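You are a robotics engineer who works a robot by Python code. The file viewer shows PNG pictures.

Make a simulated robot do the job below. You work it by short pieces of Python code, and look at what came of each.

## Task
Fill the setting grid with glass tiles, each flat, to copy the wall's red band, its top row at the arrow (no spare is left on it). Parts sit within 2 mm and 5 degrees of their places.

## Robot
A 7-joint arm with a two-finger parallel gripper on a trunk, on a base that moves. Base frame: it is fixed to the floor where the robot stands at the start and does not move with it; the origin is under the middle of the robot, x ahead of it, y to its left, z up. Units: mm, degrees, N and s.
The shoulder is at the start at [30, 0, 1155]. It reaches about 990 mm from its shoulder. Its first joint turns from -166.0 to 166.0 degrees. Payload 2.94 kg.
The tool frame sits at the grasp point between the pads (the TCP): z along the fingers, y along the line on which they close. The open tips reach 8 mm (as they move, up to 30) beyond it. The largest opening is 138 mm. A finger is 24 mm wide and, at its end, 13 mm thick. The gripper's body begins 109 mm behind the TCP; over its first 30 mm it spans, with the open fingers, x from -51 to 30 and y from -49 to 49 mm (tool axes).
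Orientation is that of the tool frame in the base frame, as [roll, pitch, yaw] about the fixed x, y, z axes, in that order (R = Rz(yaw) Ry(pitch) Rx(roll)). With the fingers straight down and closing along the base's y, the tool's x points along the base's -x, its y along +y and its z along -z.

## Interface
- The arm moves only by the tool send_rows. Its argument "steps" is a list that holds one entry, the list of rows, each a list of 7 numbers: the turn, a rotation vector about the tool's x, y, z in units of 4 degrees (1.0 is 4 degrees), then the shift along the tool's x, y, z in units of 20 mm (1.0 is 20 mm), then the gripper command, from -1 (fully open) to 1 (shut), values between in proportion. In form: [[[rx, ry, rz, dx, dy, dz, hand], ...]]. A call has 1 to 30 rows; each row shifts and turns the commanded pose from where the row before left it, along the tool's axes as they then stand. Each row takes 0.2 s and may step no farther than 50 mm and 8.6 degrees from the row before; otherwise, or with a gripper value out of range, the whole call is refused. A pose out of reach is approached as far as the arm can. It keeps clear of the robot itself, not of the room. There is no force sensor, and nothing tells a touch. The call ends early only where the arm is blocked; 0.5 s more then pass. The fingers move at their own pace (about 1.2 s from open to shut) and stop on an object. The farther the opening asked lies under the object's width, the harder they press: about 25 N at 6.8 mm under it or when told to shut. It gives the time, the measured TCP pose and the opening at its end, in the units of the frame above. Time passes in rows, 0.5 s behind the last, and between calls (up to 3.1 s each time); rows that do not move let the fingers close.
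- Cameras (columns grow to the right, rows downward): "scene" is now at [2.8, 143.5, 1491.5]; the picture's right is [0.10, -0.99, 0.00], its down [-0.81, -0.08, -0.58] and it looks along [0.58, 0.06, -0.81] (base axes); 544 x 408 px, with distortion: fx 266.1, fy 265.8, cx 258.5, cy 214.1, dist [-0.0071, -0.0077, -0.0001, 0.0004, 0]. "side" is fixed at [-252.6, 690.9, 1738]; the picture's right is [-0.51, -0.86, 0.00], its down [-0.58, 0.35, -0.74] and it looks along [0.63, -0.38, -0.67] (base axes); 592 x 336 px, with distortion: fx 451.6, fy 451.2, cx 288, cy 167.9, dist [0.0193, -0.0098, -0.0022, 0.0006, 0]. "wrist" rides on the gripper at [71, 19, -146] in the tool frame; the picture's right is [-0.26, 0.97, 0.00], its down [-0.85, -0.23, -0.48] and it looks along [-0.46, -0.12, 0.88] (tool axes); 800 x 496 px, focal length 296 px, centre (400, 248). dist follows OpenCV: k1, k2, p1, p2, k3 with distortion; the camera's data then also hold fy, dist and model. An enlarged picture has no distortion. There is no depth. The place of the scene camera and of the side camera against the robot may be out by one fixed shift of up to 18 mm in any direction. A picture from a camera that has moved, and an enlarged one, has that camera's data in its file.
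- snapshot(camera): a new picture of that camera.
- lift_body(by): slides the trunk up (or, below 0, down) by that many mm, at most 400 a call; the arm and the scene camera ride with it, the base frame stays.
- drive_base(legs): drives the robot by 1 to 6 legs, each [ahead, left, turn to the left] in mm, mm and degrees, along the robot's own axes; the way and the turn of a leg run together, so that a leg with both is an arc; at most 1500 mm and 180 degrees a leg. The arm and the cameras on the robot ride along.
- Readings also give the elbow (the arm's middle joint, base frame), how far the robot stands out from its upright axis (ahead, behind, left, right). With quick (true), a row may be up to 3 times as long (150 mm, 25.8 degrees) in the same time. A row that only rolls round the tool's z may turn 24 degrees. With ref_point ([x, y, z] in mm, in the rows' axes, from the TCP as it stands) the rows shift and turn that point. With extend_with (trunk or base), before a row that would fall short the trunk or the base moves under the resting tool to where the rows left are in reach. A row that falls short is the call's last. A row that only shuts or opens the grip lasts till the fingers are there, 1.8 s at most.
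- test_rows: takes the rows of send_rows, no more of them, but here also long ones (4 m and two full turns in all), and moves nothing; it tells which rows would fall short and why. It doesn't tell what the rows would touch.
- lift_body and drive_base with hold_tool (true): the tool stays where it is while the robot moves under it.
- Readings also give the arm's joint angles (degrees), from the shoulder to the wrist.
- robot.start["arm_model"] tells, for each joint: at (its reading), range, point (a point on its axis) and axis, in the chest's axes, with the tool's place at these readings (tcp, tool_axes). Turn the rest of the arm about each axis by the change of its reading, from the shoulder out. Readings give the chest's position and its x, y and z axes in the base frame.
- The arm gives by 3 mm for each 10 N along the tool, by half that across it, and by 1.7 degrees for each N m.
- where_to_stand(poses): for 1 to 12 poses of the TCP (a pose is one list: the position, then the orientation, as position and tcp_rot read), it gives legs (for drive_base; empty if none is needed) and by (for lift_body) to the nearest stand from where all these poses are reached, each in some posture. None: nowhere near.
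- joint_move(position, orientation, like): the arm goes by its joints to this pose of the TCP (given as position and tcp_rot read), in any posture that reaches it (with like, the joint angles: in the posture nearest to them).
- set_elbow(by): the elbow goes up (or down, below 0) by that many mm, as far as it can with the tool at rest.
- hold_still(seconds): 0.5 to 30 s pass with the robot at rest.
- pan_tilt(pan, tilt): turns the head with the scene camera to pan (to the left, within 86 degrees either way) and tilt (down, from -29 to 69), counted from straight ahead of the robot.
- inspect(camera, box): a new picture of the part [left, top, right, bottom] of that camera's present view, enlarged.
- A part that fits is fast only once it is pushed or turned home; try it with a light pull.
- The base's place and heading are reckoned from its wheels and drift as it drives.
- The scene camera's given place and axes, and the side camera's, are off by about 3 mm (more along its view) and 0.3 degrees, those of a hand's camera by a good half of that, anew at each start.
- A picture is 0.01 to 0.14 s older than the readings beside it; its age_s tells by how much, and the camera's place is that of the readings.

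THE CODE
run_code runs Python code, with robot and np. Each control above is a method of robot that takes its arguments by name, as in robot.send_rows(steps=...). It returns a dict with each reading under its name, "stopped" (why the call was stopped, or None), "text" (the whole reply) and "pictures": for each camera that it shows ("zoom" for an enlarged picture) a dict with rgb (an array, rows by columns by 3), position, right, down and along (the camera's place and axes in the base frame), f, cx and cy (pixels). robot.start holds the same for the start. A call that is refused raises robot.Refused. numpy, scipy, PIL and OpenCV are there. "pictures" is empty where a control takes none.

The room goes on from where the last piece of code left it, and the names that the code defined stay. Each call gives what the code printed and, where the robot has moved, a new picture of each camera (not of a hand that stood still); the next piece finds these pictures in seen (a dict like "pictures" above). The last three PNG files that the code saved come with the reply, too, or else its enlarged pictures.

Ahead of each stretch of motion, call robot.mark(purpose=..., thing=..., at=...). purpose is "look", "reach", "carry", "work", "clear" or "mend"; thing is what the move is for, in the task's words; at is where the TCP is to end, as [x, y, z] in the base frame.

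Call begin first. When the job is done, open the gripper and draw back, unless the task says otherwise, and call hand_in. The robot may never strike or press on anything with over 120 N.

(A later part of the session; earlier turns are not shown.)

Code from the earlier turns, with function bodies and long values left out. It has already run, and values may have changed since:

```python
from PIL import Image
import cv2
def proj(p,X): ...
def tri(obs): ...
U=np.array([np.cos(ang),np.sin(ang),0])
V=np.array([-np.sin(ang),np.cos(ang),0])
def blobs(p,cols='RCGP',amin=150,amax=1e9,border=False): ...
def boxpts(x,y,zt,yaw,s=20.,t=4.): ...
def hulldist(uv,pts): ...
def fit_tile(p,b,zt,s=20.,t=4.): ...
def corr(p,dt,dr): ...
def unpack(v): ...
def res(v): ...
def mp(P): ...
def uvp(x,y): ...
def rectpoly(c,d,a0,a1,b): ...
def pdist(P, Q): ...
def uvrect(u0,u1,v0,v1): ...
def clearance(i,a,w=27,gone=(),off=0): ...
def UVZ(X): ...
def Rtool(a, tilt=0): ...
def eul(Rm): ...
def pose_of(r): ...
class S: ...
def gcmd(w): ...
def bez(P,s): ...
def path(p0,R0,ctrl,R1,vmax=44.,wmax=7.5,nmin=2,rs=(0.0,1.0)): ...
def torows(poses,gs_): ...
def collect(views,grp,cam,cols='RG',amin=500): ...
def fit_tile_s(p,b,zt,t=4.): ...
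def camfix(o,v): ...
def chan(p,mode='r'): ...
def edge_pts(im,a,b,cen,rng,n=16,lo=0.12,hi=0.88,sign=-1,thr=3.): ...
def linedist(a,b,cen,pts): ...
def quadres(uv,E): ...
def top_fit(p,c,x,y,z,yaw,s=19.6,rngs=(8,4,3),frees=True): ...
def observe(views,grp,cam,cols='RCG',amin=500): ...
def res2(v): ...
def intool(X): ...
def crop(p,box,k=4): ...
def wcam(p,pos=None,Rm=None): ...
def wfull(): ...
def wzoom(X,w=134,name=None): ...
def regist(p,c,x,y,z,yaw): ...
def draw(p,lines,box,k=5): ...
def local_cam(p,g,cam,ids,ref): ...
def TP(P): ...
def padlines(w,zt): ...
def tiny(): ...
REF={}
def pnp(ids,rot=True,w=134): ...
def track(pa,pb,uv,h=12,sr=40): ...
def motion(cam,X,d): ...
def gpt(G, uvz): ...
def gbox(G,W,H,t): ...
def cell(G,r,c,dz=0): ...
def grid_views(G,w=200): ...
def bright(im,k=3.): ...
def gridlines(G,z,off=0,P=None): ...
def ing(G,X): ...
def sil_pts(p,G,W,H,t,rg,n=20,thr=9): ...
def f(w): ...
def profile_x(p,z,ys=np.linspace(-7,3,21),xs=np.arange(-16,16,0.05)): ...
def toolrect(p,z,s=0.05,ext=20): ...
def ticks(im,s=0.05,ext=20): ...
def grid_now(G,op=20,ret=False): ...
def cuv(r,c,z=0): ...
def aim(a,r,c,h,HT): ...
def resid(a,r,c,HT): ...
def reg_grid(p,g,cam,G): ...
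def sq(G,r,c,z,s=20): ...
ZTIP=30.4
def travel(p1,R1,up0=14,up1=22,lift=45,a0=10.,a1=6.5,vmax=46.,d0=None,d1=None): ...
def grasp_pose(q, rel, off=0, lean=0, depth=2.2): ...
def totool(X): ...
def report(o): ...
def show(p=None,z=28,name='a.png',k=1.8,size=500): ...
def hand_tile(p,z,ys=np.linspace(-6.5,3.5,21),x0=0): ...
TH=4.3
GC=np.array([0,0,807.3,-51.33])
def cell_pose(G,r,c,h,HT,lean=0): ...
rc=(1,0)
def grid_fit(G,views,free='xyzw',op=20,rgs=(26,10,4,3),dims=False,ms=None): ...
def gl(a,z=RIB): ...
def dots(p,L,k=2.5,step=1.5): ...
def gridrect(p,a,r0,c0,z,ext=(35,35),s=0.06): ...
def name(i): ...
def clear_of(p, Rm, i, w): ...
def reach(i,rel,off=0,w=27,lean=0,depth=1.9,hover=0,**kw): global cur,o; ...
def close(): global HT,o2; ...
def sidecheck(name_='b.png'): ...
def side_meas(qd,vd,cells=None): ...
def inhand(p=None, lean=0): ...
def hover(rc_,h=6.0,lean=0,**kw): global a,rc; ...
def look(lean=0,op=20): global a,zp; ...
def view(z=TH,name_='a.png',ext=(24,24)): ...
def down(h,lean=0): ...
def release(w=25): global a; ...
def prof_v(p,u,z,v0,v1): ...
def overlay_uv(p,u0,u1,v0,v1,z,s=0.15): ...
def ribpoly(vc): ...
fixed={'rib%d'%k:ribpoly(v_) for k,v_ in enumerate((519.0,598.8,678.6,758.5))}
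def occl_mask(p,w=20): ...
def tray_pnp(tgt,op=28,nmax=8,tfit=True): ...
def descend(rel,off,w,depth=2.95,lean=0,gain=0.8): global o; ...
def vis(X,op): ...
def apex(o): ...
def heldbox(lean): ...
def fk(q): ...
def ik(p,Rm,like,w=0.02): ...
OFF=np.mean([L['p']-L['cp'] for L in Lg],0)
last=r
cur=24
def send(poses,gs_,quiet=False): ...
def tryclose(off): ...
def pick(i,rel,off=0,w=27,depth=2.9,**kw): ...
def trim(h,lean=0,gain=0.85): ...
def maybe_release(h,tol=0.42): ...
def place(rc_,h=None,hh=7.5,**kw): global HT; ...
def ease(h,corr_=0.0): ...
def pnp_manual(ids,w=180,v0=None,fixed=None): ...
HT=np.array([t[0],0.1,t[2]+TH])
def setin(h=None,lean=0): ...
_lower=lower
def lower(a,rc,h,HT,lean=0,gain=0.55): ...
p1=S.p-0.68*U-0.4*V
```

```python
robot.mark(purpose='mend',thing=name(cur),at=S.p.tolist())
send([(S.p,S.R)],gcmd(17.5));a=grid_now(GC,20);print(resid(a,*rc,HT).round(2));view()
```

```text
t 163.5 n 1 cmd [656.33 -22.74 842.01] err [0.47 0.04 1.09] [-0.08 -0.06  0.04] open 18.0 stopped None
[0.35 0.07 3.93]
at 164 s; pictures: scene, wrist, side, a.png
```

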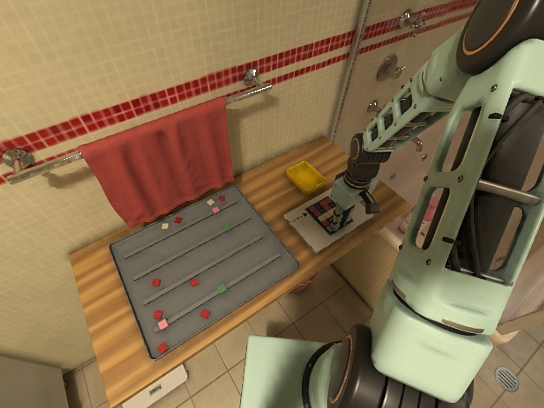

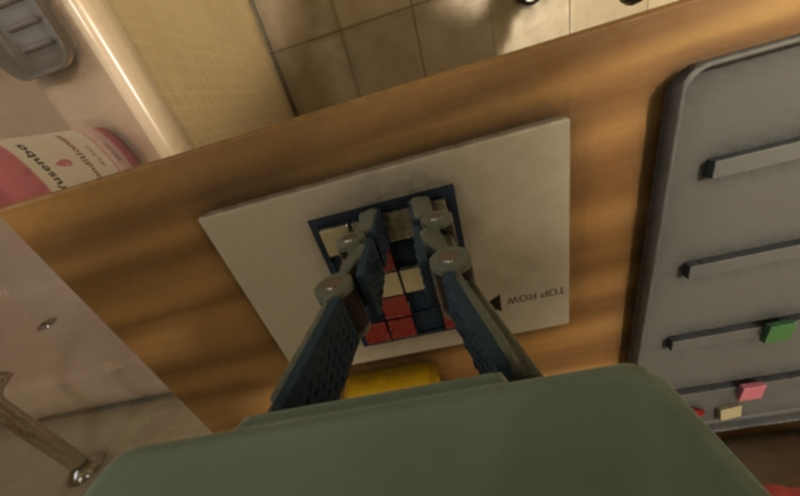

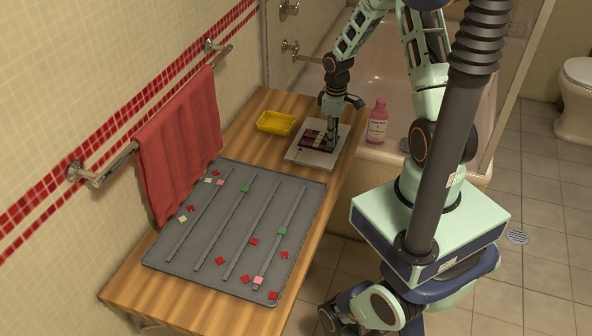

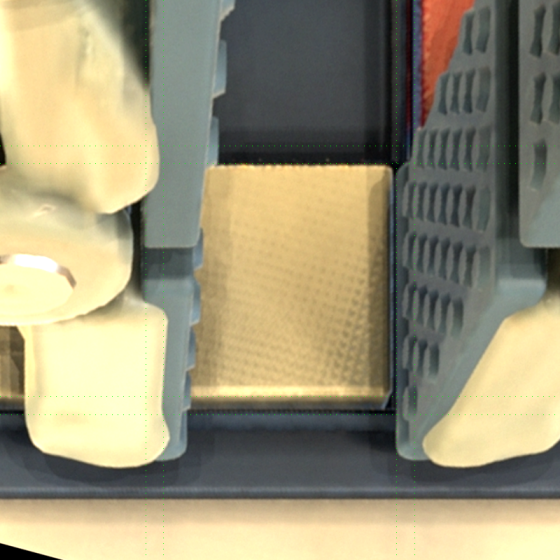

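```python
cur=0;p1,R1=grasp_pose(REF[0],13,-5,0,0);p1[2]=797.7+27.9-1.3
print([(round(min(pdist(rectpoly((p1+R1@[0,0,28])[:2],R1[:2,1],-13,13,12),P) for P in [fixed[k]]),1),k) for k in('rimL','rimF')])
robot.mark(purpose='reach',thing=name(0),at=p1.tolist())
P=travel(p1,R1,up1=24,lift=55,a1=5);n=len(P)
send(P,[S.g]*2+[gcmd(0)]*(n-2))
o=tray_pnp(0,1,tfit=False);report(o)
p=wzoom(TP([3,0,28]),150);show(p,z=28)
qd,vd=sidecheck();print(side_meas(qd,vd,[(4,1),(4,0),(4,2)]))
```

```text
[(np.float64(9.4), 'rimL'), (np.float64(3.5), 'rimF')]
t 167.9 n 21 cmd [278.81 413.88 824.3 ] err [0.89 0.12 1.2 ] [-0.12 -0.16  0.07] open 0.1 stopped None
joints [-70.1, 38.3, 12.1, 124.5, -23.5, 19.5, 49.5]
refs [23, 3, 27, 21] rms 0.06 sz 0.59 cam err [-0.29 -1.04  0.96 -0.05 -0.23  0.26] | map in tool [ 4.39  0.73 27.75] seen in tool [ 4.39  0.73 27.75] yaw off -0.3 None
{(4, 1): array([ 0.49,  0.05,  0.17, 19.44]), (4, 0): array([ 0.86, -0.08,  0.16, 19.54]), (4, 2): array([ 0.43,  0.48,  0.06, 19.43])}
at 168 s; pictures: scene, wrist, side, a.png, b.png
```

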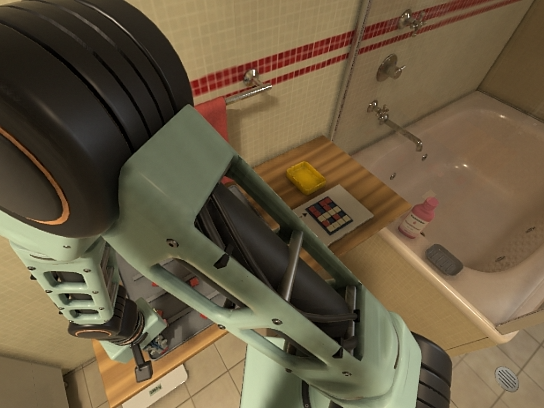

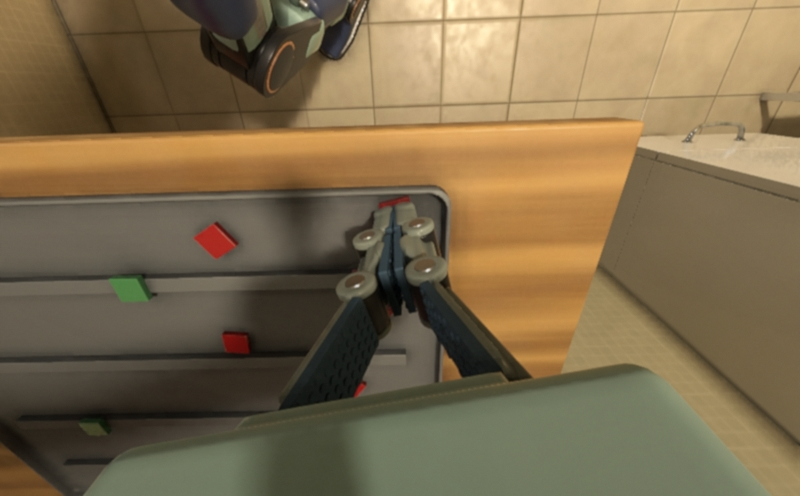

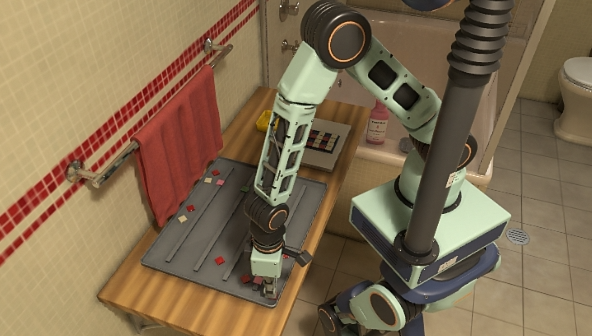

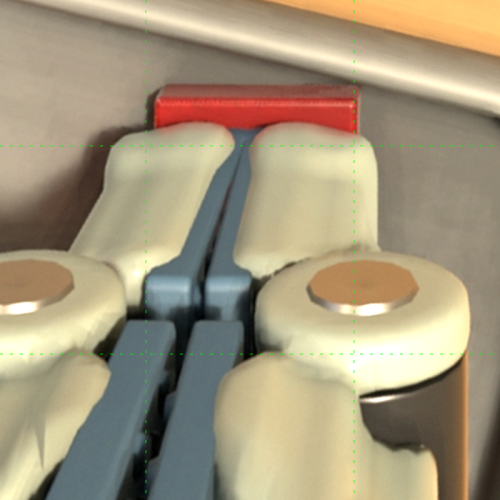

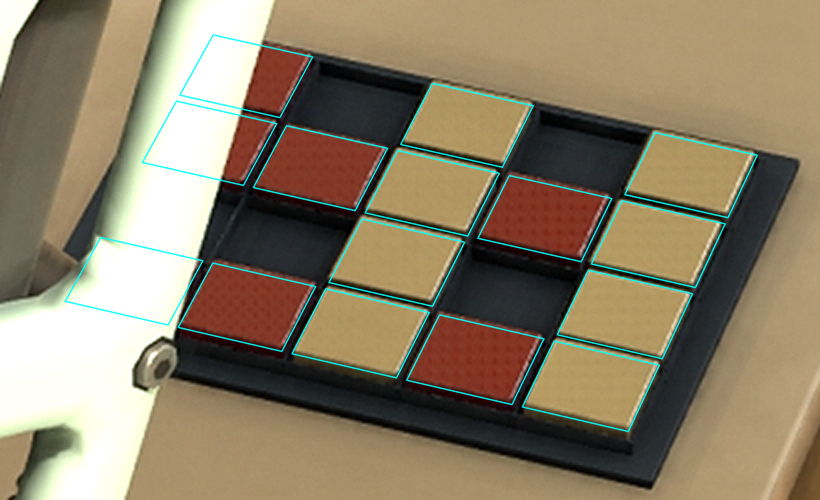

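```python
d=20*U+12.5*V;p0=S.p.copy();robot.mark(purpose='work',thing=name(0),at=(p0+d).tolist())
send([(p0+d*f_,S.R) for f_ in (0.12,0.37,0.65,0.89,1.0)],S.g)
p=wzoom(TP([3,0,28]),150);show(p,z=28)
```

```text
t 169.2 n 5 cmd [301.11 406.2  824.3 ] err [0.49 1.   1.6 ] [-0.02  0.14  0.07] open 0.1 stopped None
at 169 s; pictures: scene, wrist, side, a.png
```

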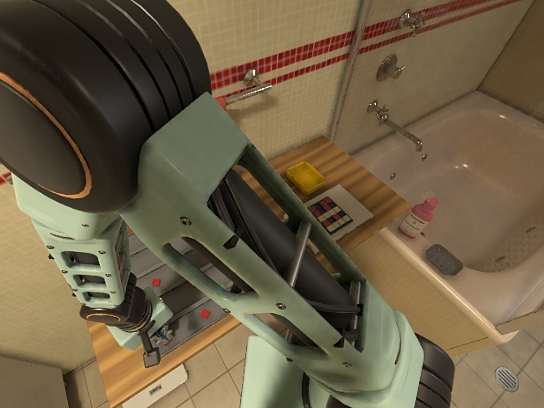

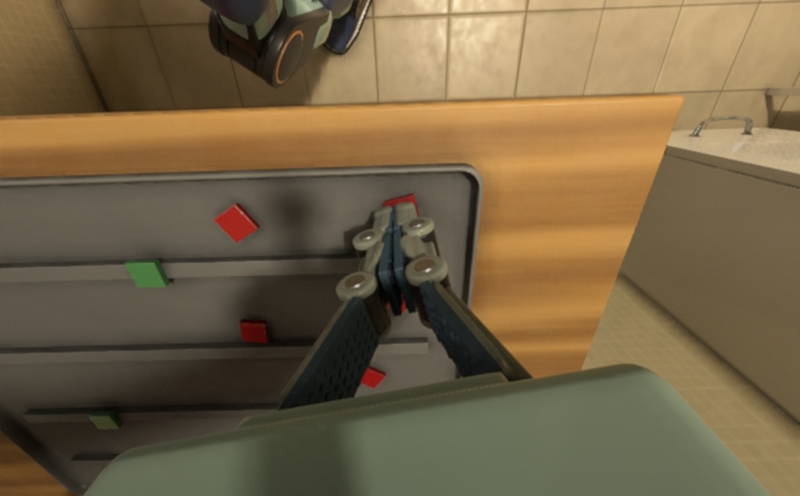

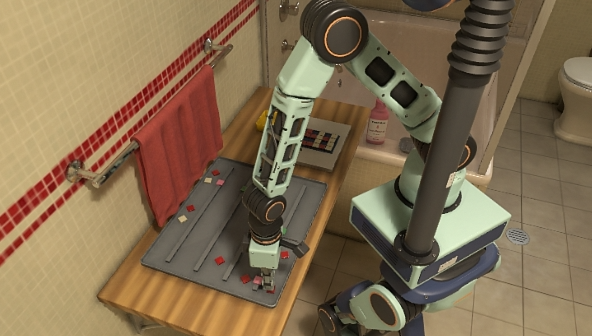

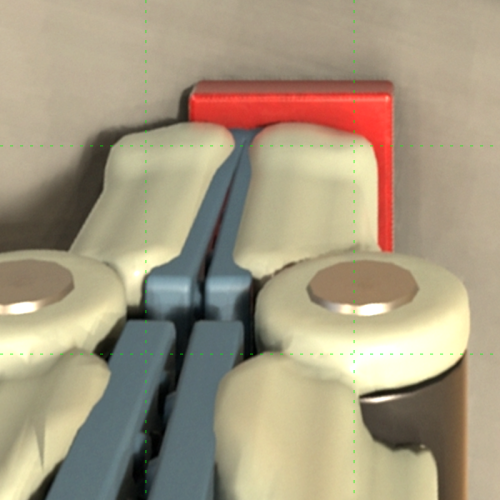

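```python
o=tray_pnp(0,1,tfit=False);X=TP([5.35,4.0,27.9]);Xw=X+(REF[0][:3]-o['map'][:3]);REF[0][:2]=Xw[:2];print(Xw@U,Xw@V)
p1,R1=grasp_pose(REF[0],13,-2,0,2.6);print(clear_of(p1,R1,0,27));p0=S.p.copy()
robot.mark(purpose='reach',thing=name(0),at=p1.tolist())
mid=(p0+p1)/2
P=[(p0+[0,0,5],S.R),(np.r_[0.75*p0[:2]+0.25*p1[:2],p0[2]+10],R1),(np.r_[0.25*p0[:2]+0.75*p1[:2],p0[2]+12],R1),(np.r_[p1[:2],p0[2]+11],R1),(p1+[0,0,6],R1),(p1+[0,0,2],R1),(p1,R1)]
send(P,[S.g]+[gcmd(27)]*6)
o=tray_pnp(0,27);report(o);tryclose(-2)
```

```text
-129.91810917619887 482.9833391677858
[(np.float64(7.9), 't5'), (np.float64(8.2), 'rimF')]
t 171.1 n 7 cmd [294.82 406.5  825.5 ] err [ 1.18 -0.3  -2.1 ] [-0.02  0.14  0.07] open 27.0 stopped None
joints [-67.4, 38.1, 12.0, 125.5, -23.8, 18.5, 47.3]
refs [23, 3, 27, 21] rms 0.04 sz 0.48 cam err [-0.11 -0.44 -0.45  0.02  0.11  0.07] | map in tool [ 1.46 -0.21 27.26] seen in tool [ 0.92 -0.95 27.26] yaw off 0.1 [16, 16, 0, 16]
t 171.6 n 1 cmd [294.82 406.5  825.5 ] err [ 1.18 -0.3  -2.2 ] [-0.02  0.14  0.07] open 19.4 stopped None
HT [ 0.75  0.1  31.56] top z before/after 27.26 27.27
at 172 s; pictures: scene, wrist, side, a.png
```

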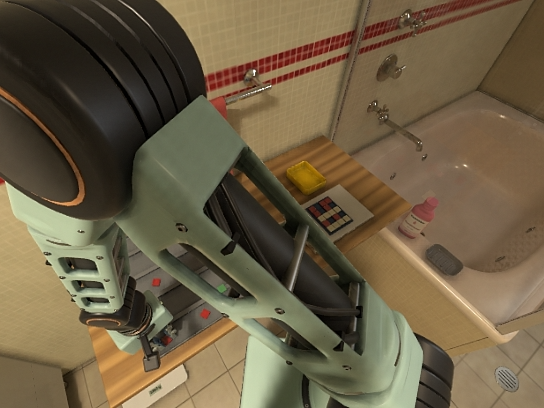

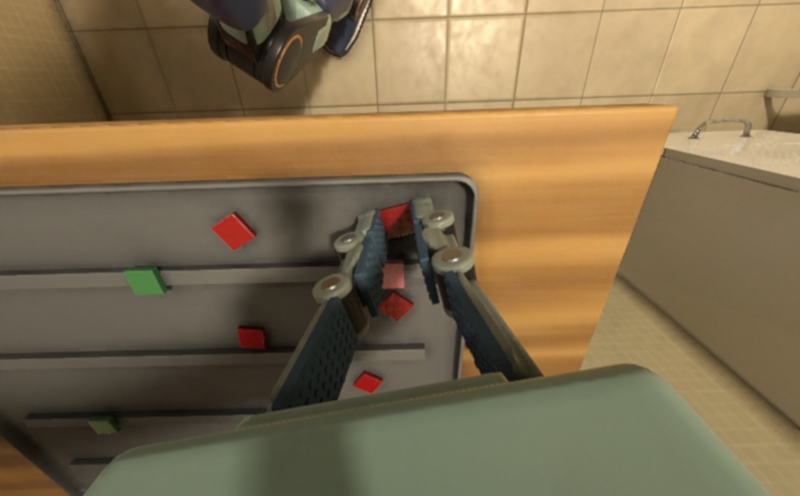

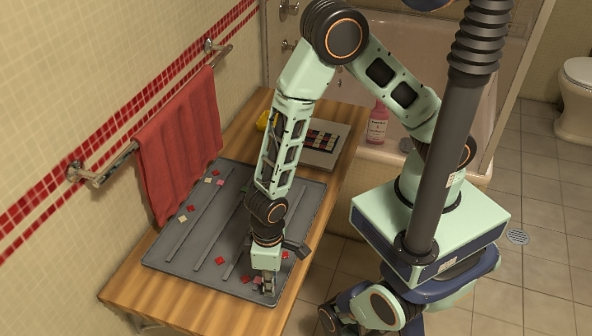

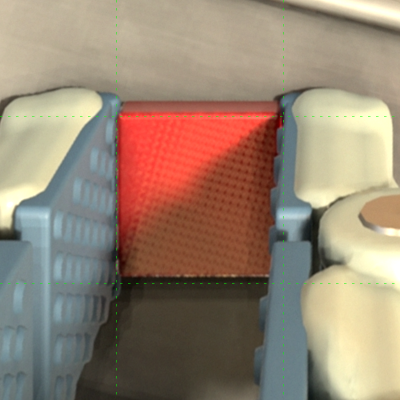

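```python
def setin(h=None,lean=0):
    h=5.3-(HT[2]-ZTIP) if h is None else h
    down(h,lean);maybe_release(h,0.35)
def place(rc_,h=None,hh=7.5,**kw):
    global HT
    HT[1]=-0.08;hover(rc_,hh,**kw);ih,_=inhand(zp)
    if last['opening']>18.6 and abs(ih[2])<0.6 and a['e'][1]<1.2:
        HT[0]+=(ih[0]+ih[2])/2*0.8+0.03 if abs(ih[0]-ih[2])<0.35 else ih[2];setin(h)
    else: print('CHECK');show(zp,z=HT[2]-TH)
GC[2]-=0.3
place((3,1),up0=20,lift=55)
```

```text
t 175.9 n 20 cmd [676.89  -6.16 846.01] err [ 0.21 -0.14 -1.21] [ 0.14 -0.02  0.  ] open 19.4 stopped None
joints [16.9, 42.0, 15.1, 109.7, -19.9, 30.9, -27.3]
grid [-51.2    0.05  -0.04] [0.03 0.09] off [-0.2   0.64  0.68] resid [ 0.63 -0.25  6.82] inhand [ -0.25 246.62  -0.28 222.32]
t 176.9 n 3 cmd [676.73  -5.84 843.02] err [ 0.57 -0.06 -1.52] [ 0.14 -0.02  0.  ] open 19.4 stopped None
grid [-51.21   0.06  -0.05] [0.03 0.09] off [-0.29  0.07  0.67] resid [-0.11  0.45  3.84] inhand [ -0.16 118.59  -0.08 275.53]
NOT released
at 177 s; pictures: scene, wrist, side, a.png
```

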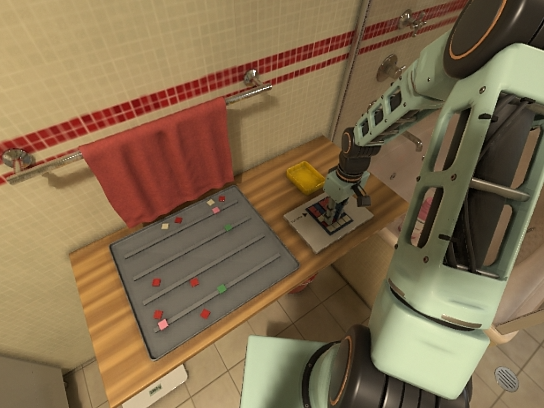

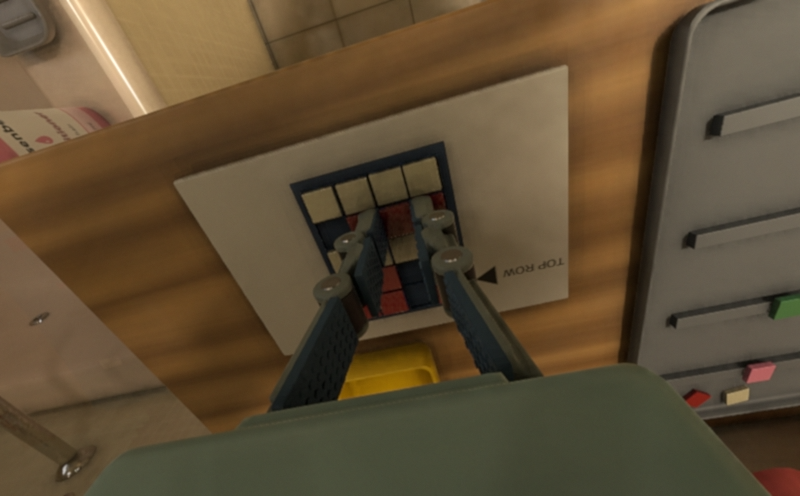

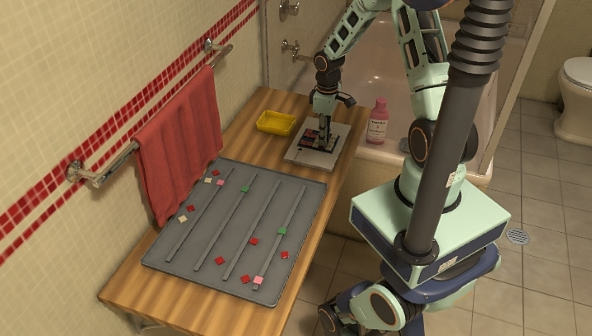

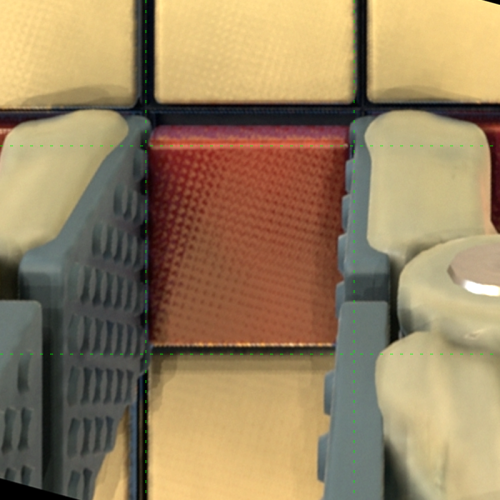

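```python
HT[0]-=0.08
def nudge(dz=0.0,g=0.9):
    e=resid(a,*rc,HT);p1=S.p-g*(e[0]*U+e[1]*V)+[0,0,dz];robot.mark(purpose='carry',thing=name(cur),at=p1.tolist())
    send([(p1+[0,0,0.5],S.R),(p1,S.R)],S.g);look()
nudge(0.6);maybe_release(4.2,0.35)
```

```text
t 177.6 n 2 cmd [676.42  -6.22 843.62] err [ 0.98 -0.38 -1.42] [ 0.14 -0.02  0.  ] open 19.4 stopped None
grid [-51.2    0.08  -0.07] [0.03 0.09] off [ 0.09 -0.02  0.78] resid [-0.32 -0.19  4.34] inhand [ -0.06 137.17   0.02 248.27]
t 178.2 n 1 cmd [676.42  -6.22 843.62] err [ 0.98 -0.48 -1.32] [ 0.14 -0.02  0.  ] open 25.2 stopped None
after release resid [-0.24 -0.26  4.41]
at 178 s; pictures: scene, wrist, side, a.png
```

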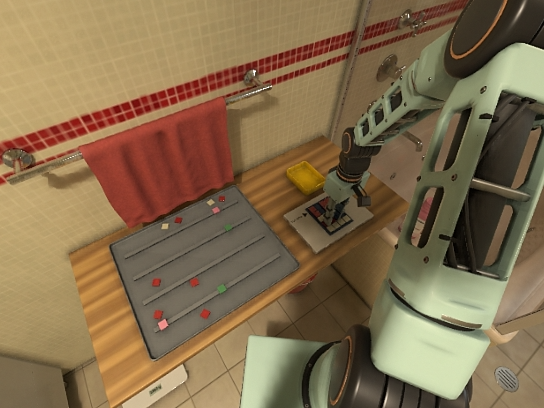

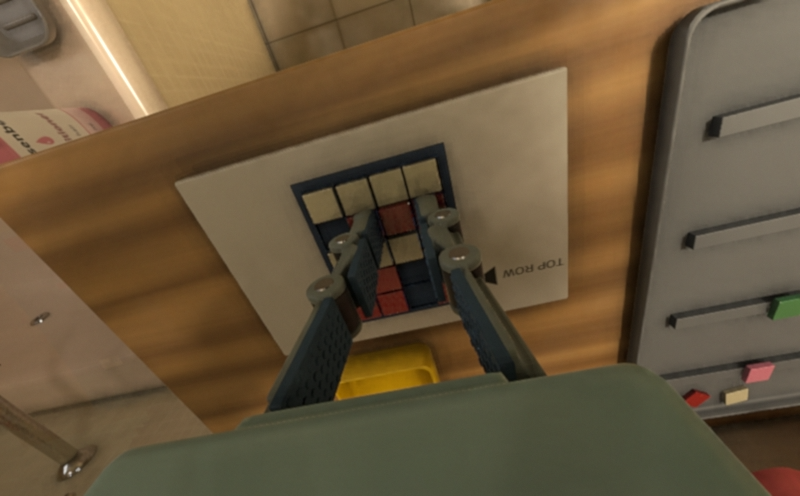

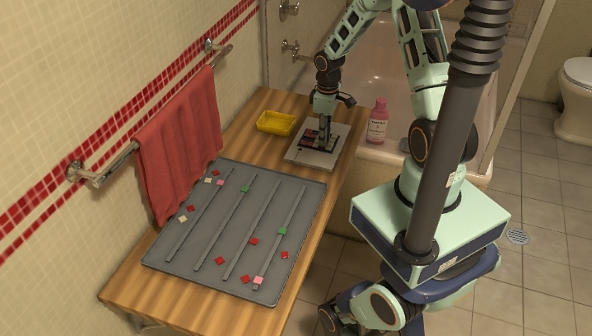

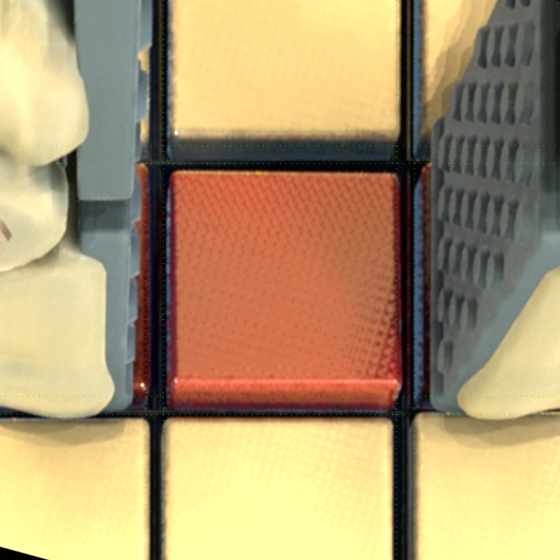

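```python
p0=S.p.copy();p1=p0+1.5*V+0.15*U;robot.mark(purpose='mend',thing=name(cur),at=p1.tolist())
send([(p0,S.R),((p0+p1)/2,S.R),(p1,S.R)],gcmd(16.5));a=grid_now(GC,20);print(resid(a,*rc,HT).round(2));view()
```

```text
t 179.3 n 3 cmd [677.68  -5.39 843.62] err [ 1.12  0.39 -0.52] [0.08 0.06 0.  ] open 19.5 stopped None
[-0.07  0.96  4.52]
at 179 s; pictures: scene, wrist, side, a.png
```

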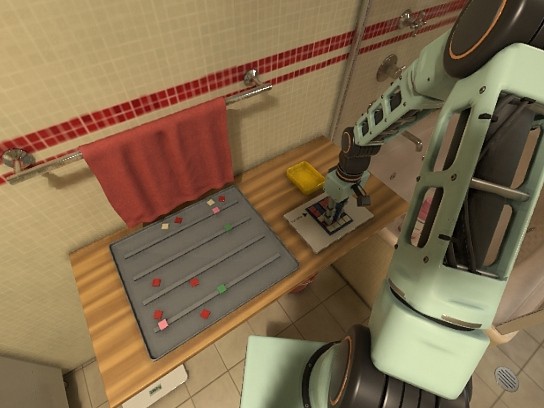

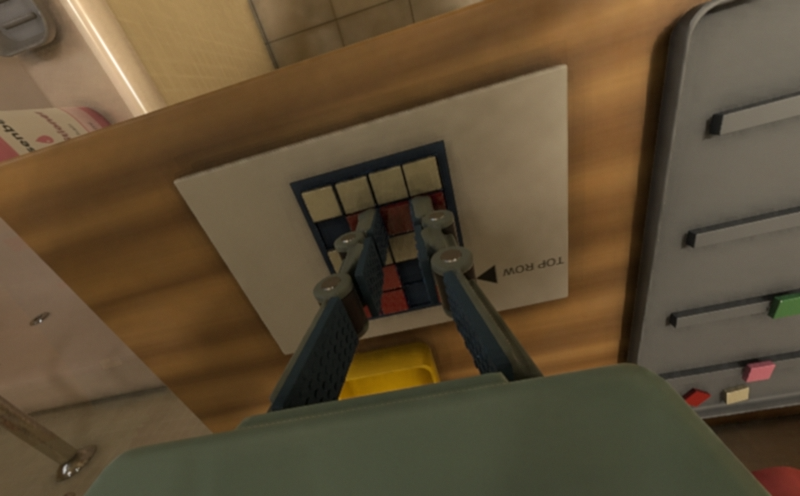

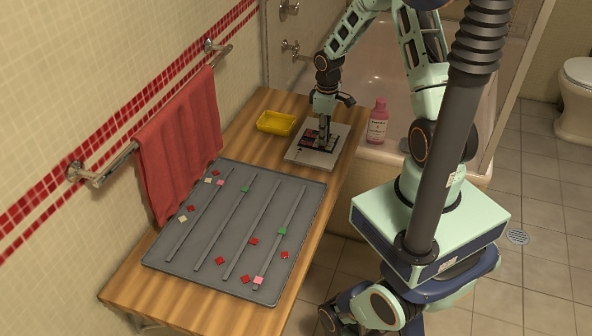

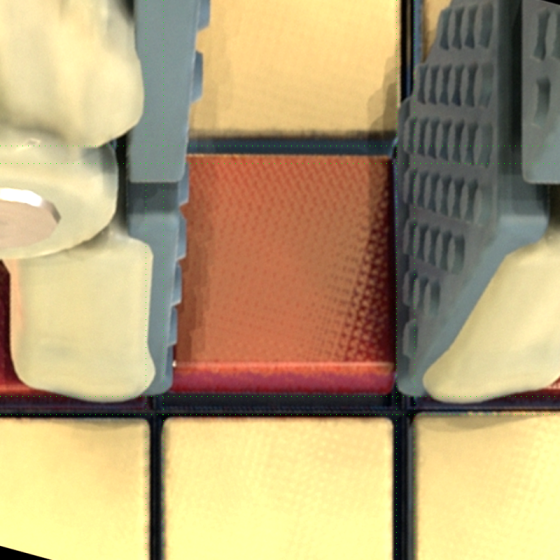

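```python
release()
```

```text
t 179.8 n 1 cmd [677.68  -5.39 843.62] err [ 0.92 -0.11 -1.02] [0.08 0.06 0.  ] open 24.7 stopped None
after release resid [0.34 1.89 4.51]
at 180 s; pictures: scene, wrist, side, a.png
```

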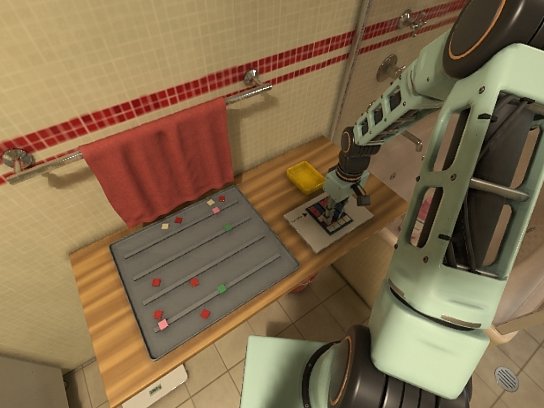

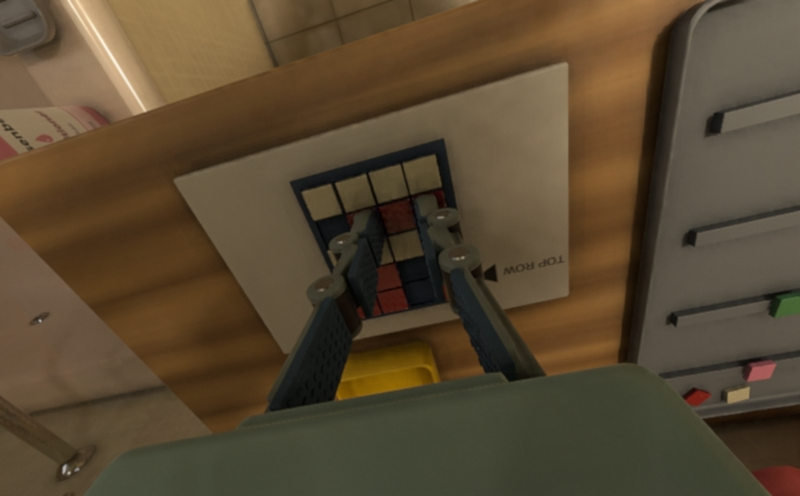

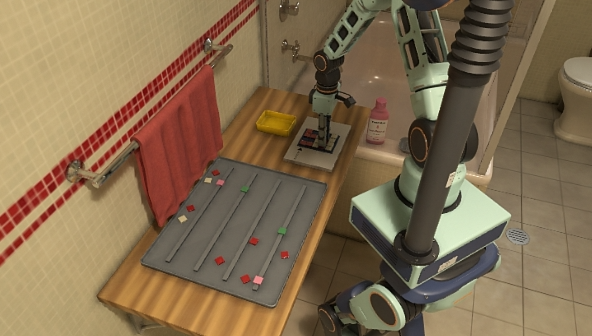

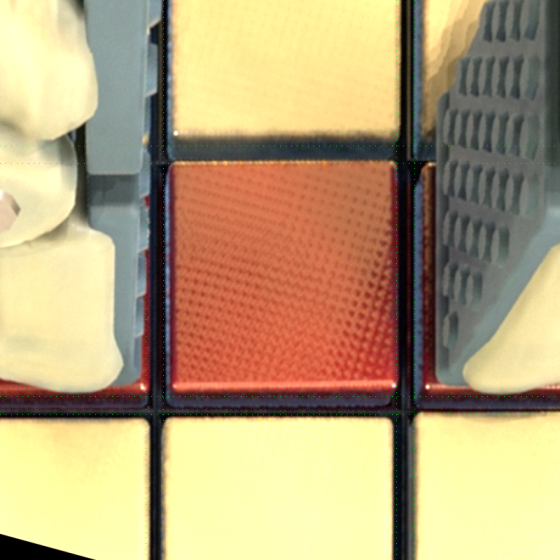

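```python
lower=lambda a,rc,h,HT,lean=0,gain=0.6:[(p+0.03*V,R_) for p,R_ in _lower(a,rc,h,HT,lean,gain)]
def place(rc_,h=None,hh=7.5,**kw):
    global HT
    HT[1]=-0.05;hover(rc_,hh,**kw);ih,_=inhand(zp)
    if last['opening']>18.6 and abs(ih[2])<0.7 and a['e'][1]<1.2:
        HT[0]+=((ih[0]+ih[2])/2 if abs(ih[0]-ih[2])<0.35 else ih[2]-0.05)+0.17;setin(h)
    else: print('CHECK');show(zp,z=HT[2]-TH)
GC[2]+=0.2
pick(23,30,off=1.3,w=25,depth=2.55,lift=55,up1=28)
```

```text
clear [(np.float64(3.8), 'rib0'), (np.float64(3.9), 'rimF')] V 486.1
t 183.5 n 17 cmd [362.88 324.23 825.55] err [ 2.02  0.27 -0.55] [-0.33 -0.3   0.12] open 24.7 stopped None
joints [-53.3, 34.8, 10.9, 135.4, -32.1, 12.3, 24.7]
refs [5, 21] rms 0.02 sz 0.66 cam err [ 2.26  0.21 -0.8  -0.03  0.11 -0.04] | map in tool [-0.51  1.8  26.93] seen in tool [-0.62  1.37 26.93] yaw off 1.5 [0, 16, 2, 0]
t 184.1 n 1 cmd [362.88 324.23 825.55] err [ 2.02  0.27 -0.15] [-0.24 -0.34  0.12] open 19.7 stopped None
HT [-1.15  0.1  31.09] top z before/after 26.93 26.65
at 184 s; pictures: scene, wrist, side, a.png
```

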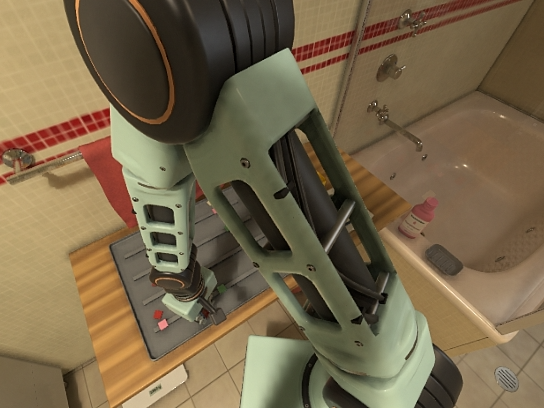

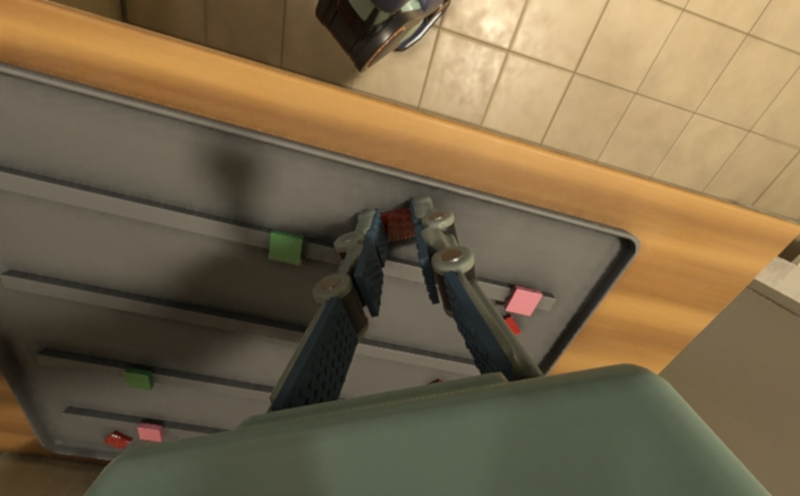

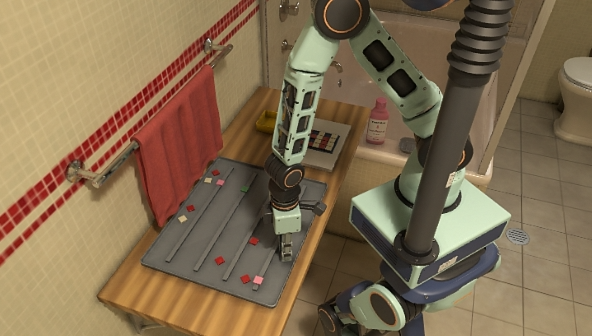

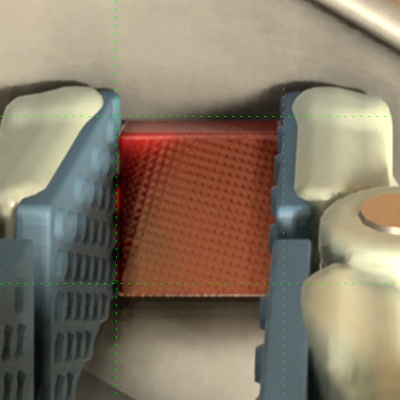

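```python
v0=np.r_[np.array(last['position'])-S.p-OFF,0,0,0]*0.5
v_,F_=pnp_manual((27,5,21,22,15),v0=v0);t=totool(F_(REF[23][:3]));print(t)
HT=np.array([t[0],-0.05,t[2]+TH]);print(inhand()[0]);tiny()
```

```text
27 [16, 16, 16, 0] 0.12 [-0.35 -0.62]
5 [16, 15, 16, 0] 0.3 [0.07 0.05]
21 [16, 16, 16, 4] 0.26 [0.21 0.16]
22 [16, 16, 16, 16] 0.27 [ 0.01 -0.03]
15 [16, 16, 16, 16] 0.32 [-0.08  0.01]
[ 1.55  1.07 -1.12 -0.03 -0.08 -0.16] [0.31 0.62 0.39]
[ 0.2069204   1.51629002 26.75808205]
[ 0.88 -6.37  0.62  3.7 ]
at 184 s; pictures: z.png
```

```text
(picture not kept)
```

```python
ims=[]
for i in (27,5,21,23):
    q=REF[i];X=F_(q[:3]);p=wzoom(X,134);B=boxpts(X[0],X[1],X[2],q[3]-v_[5],20,TH)
    im=dots(p,[(B[[0,1,2,3,0]],(0,255,255)),(B[[4,5,6,7,4]],(0,0,255))],1.8,0.4);uv=proj(p,X)[0].astype(int);l=int(np.clip(uv[0]-170,0,460));tp=int(np.clip(uv[1]-150,0,196));ims.append(cv2.resize(im[tp:tp+300,l:l+340],None,fx=1.5,fy=1.5,interpolation=cv2.INTER_NEAREST))
Image.fromarray(np.vstack([np.hstack(ims[:2]),np.hstack(ims[2:])])).save('a.png')
```

```text
at 184 s; pictures: a.png
```

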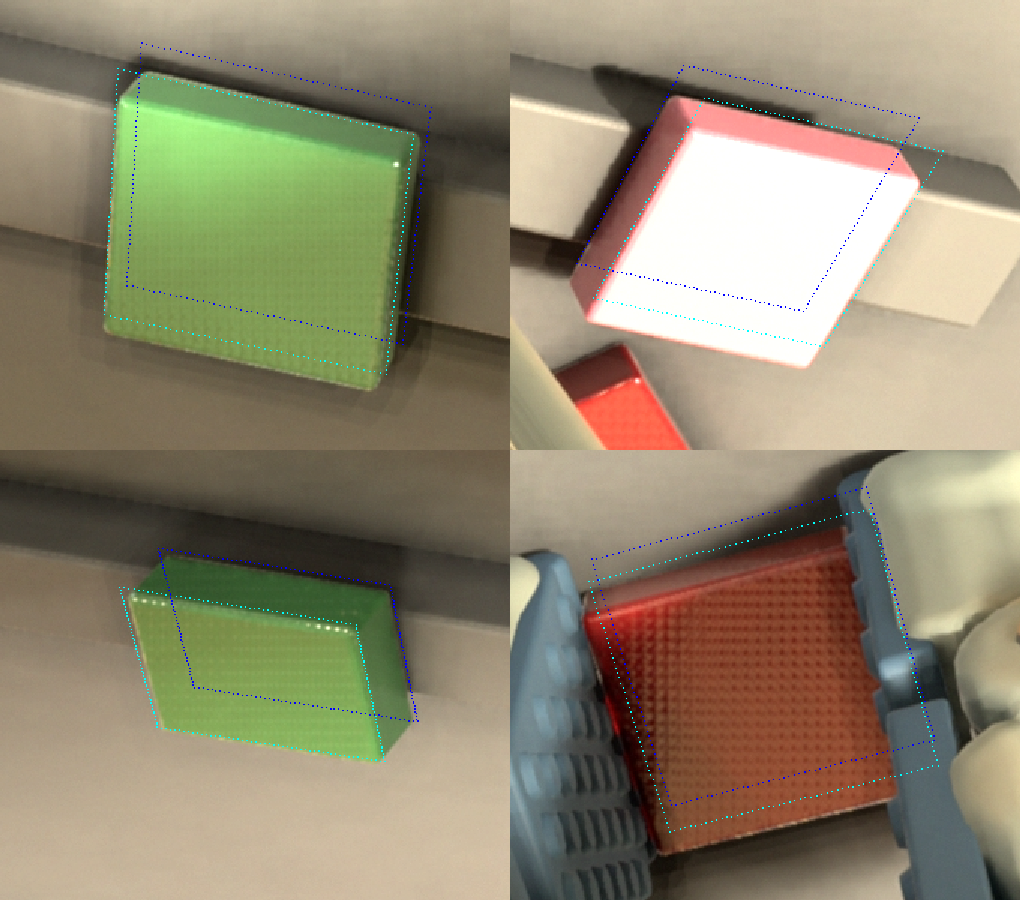

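```python
v0=np.r_[1.55,1.07,-0.6,-0.2,-0.2,0.1];v0[:3]+=S.R[:,0]*1.9+S.R[:,1]*0.5
v_,F_=pnp_manual((27,5,21,22,15),v0=v0);t=totool(F_(REF[23][:3]));print(t)
HT=np.array([t[0],-0.05,t[2]+TH]);print(inhand()[0]);tiny()
```

```text
27 [16, 16, 16, 16] 0.41 [0.08 0.03]
5 [16, 16, 16, 16] 0.27 [-0.05  0.02]
21 [16, 16, 16, 4] 0.46 [-0.04 -0.26]
22 [16, 16, 16, 16] 0.43 [ 0.09 -0.03]
15 [16, 16, 16, 16] 0.23 [-0.06  0.13]
[-0.71  0.33 -1.12 -0.19 -0.26 -0.05] [0.18 0.42 0.25]
[-1.52099625  0.22684887 26.73001998]
[ -0.71  33.74  -0.34 210.04]
at 184 s; pictures: z.png
```

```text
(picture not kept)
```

```python
HT[0]-=0.35
place((3,3),up0=20,lift=55)
```

```text
t 188.0 n 18 cmd [701.83 -41.37 845.68] err [ 0.97  1.27 -1.88] [ 0.05 -0.22 -0.1 ] open 19.7 stopped None
joints [21.0, 45.0, 16.1, 103.4, -20.5, 34.2, -31.2]
grid [-51.11   0.06  -0.23] [0.05 0.19] off [-1.54 -0.26  1.16] resid [0.76 1.36 6.34] inhand [ -0.12 134.74   0.01 204.67]
t 188.7 n 3 cmd [701.03 -41.44 843.55] err [ 1.27  1.14 -0.45] [ 0.05 -0.22 -0.16] open 19.7 stopped None
grid [-51.03   0.03  -0.24] [0.05 0.15] off [-1.32 -0.17  0.46] resid [0.25 0.36 4.91] inhand [ -0.22 102.25  -0.09 176.85]
NOT released
at 189 s; pictures: scene, wrist, side, a.png
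```

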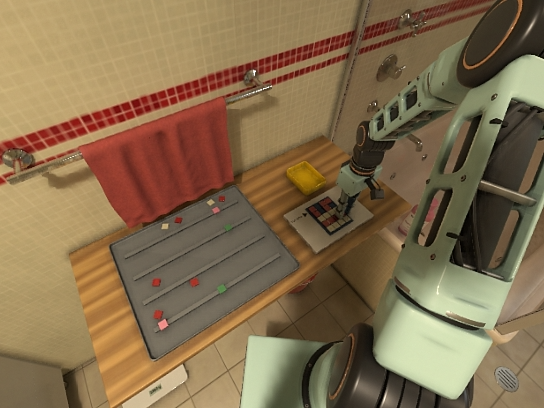

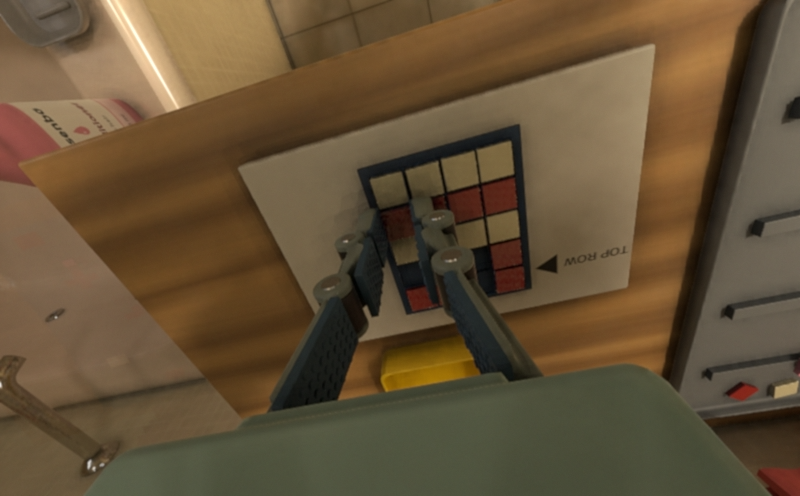

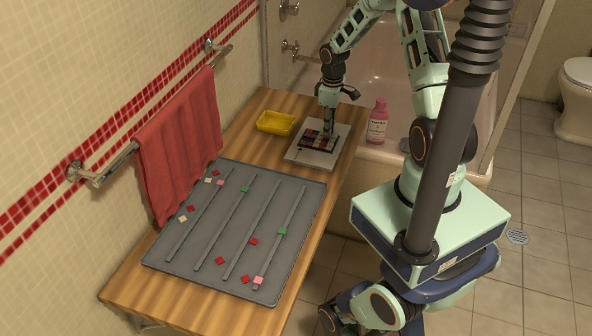

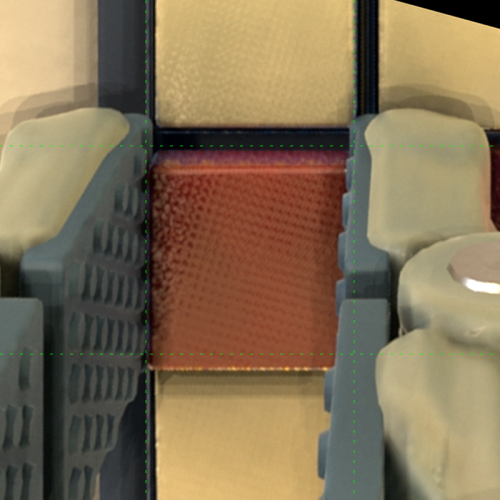

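```python
nudge(-0.2,0.9);maybe_release(4.6,0.33)
```

```text
t 189.2 n 2 cmd [700.64 -41.46 843.35] err [ 0.46 -0.44 -0.75] [ 0.05 -0.22 -0.16] open 19.7 stopped None
grid [-51.04   0.03  -0.23] [0.06 0.23] off [-0.67 -0.11  0.3 ] resid [-0.33 -0.51  4.87] inhand [ -0.22 108.91  -0.09 262.77]
NOT released
at 189 s; pictures: scene, wrist, side, a.png
```

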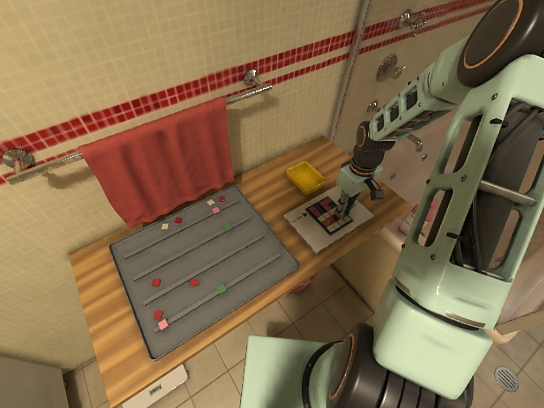

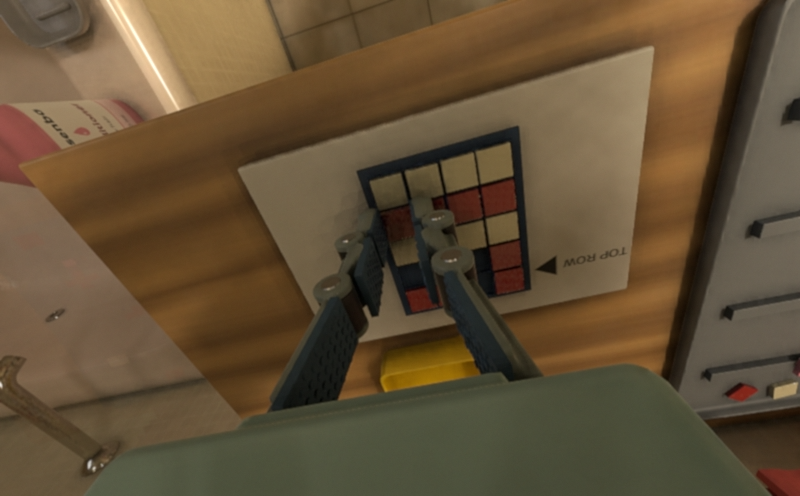

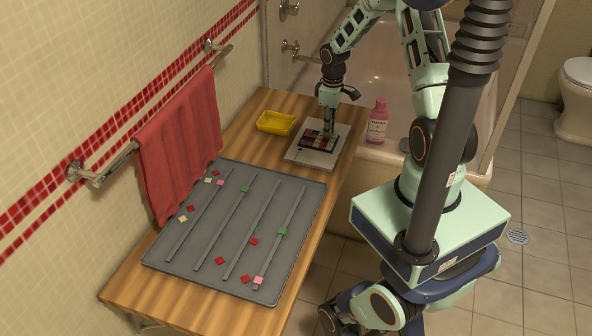

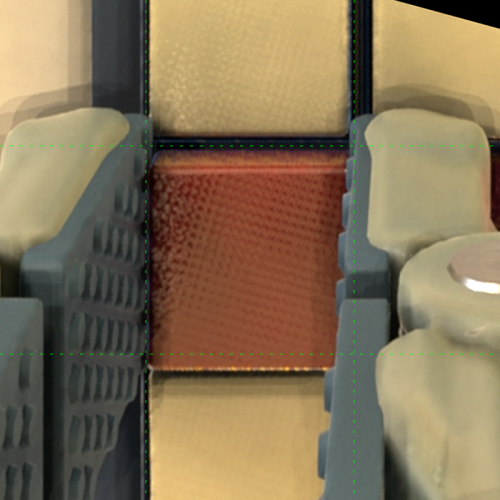

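```python
nudge(-0.1,1.0);maybe_release(4.6,0.33)
```

```text
t 189.7 n 2 cmd [701.25 -41.41 843.25] err [-0.05 -0.49 -0.65] [ 0.05 -0.22 -0.16] open 19.7 stopped None
grid [-51.03   0.03  -0.23] [0.05 0.18] off [-0.18 -0.02  0.16] resid [-0.24 -0.44  4.91] inhand [ -0.22 111.11  -0.09 266.79]
NOT released
at 190 s; pictures: scene, wrist, side, a.png
```

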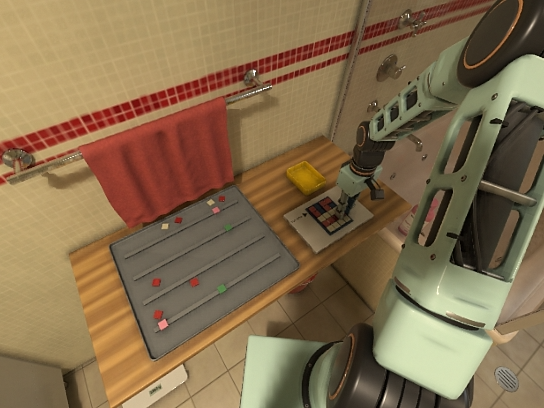

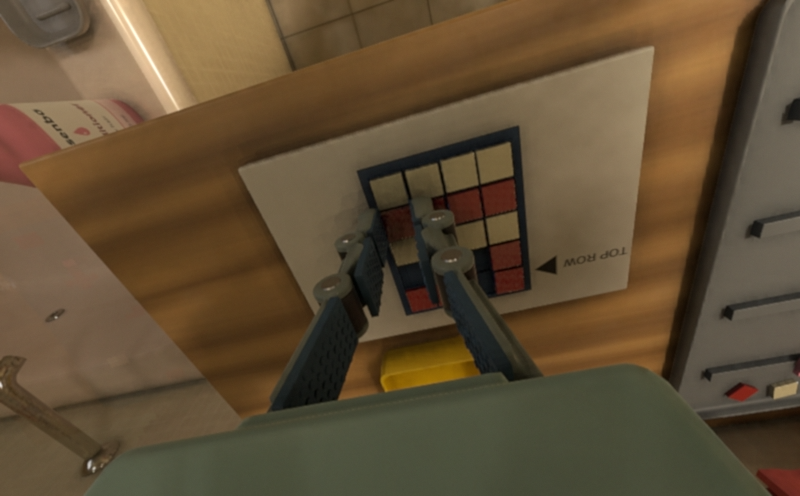

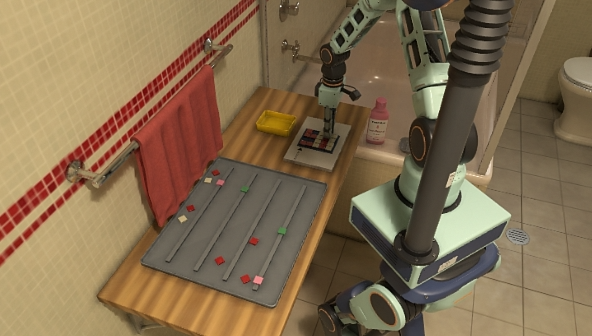

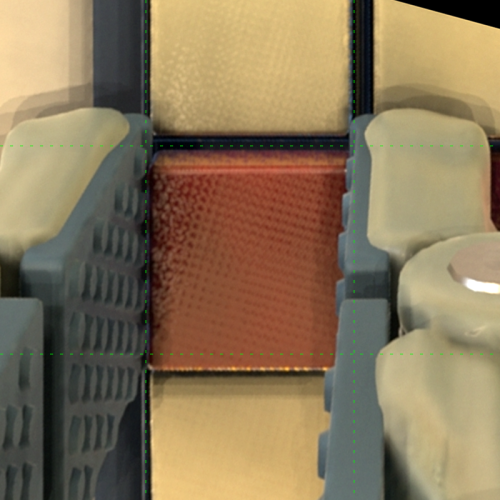

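```python
nudge(-0.1,0.9)
maybe_release(4.6,0.33)
```

```text
t 190.2 n 2 cmd [701.7  -41.33 843.15] err [ 0.5   0.13 -1.85] [ 0.05 -0.22 -0.16] open 19.7 stopped None
grid [-51.03   0.04  -0.23] [0.05 0.17] off [-0.85 -0.08  0.08] resid [0.35 0.52 4.89] inhand [ -0.22 114.64  -0.09 196.66]
NOT released
at 190 s; pictures: scene, wrist, side, a.png
```

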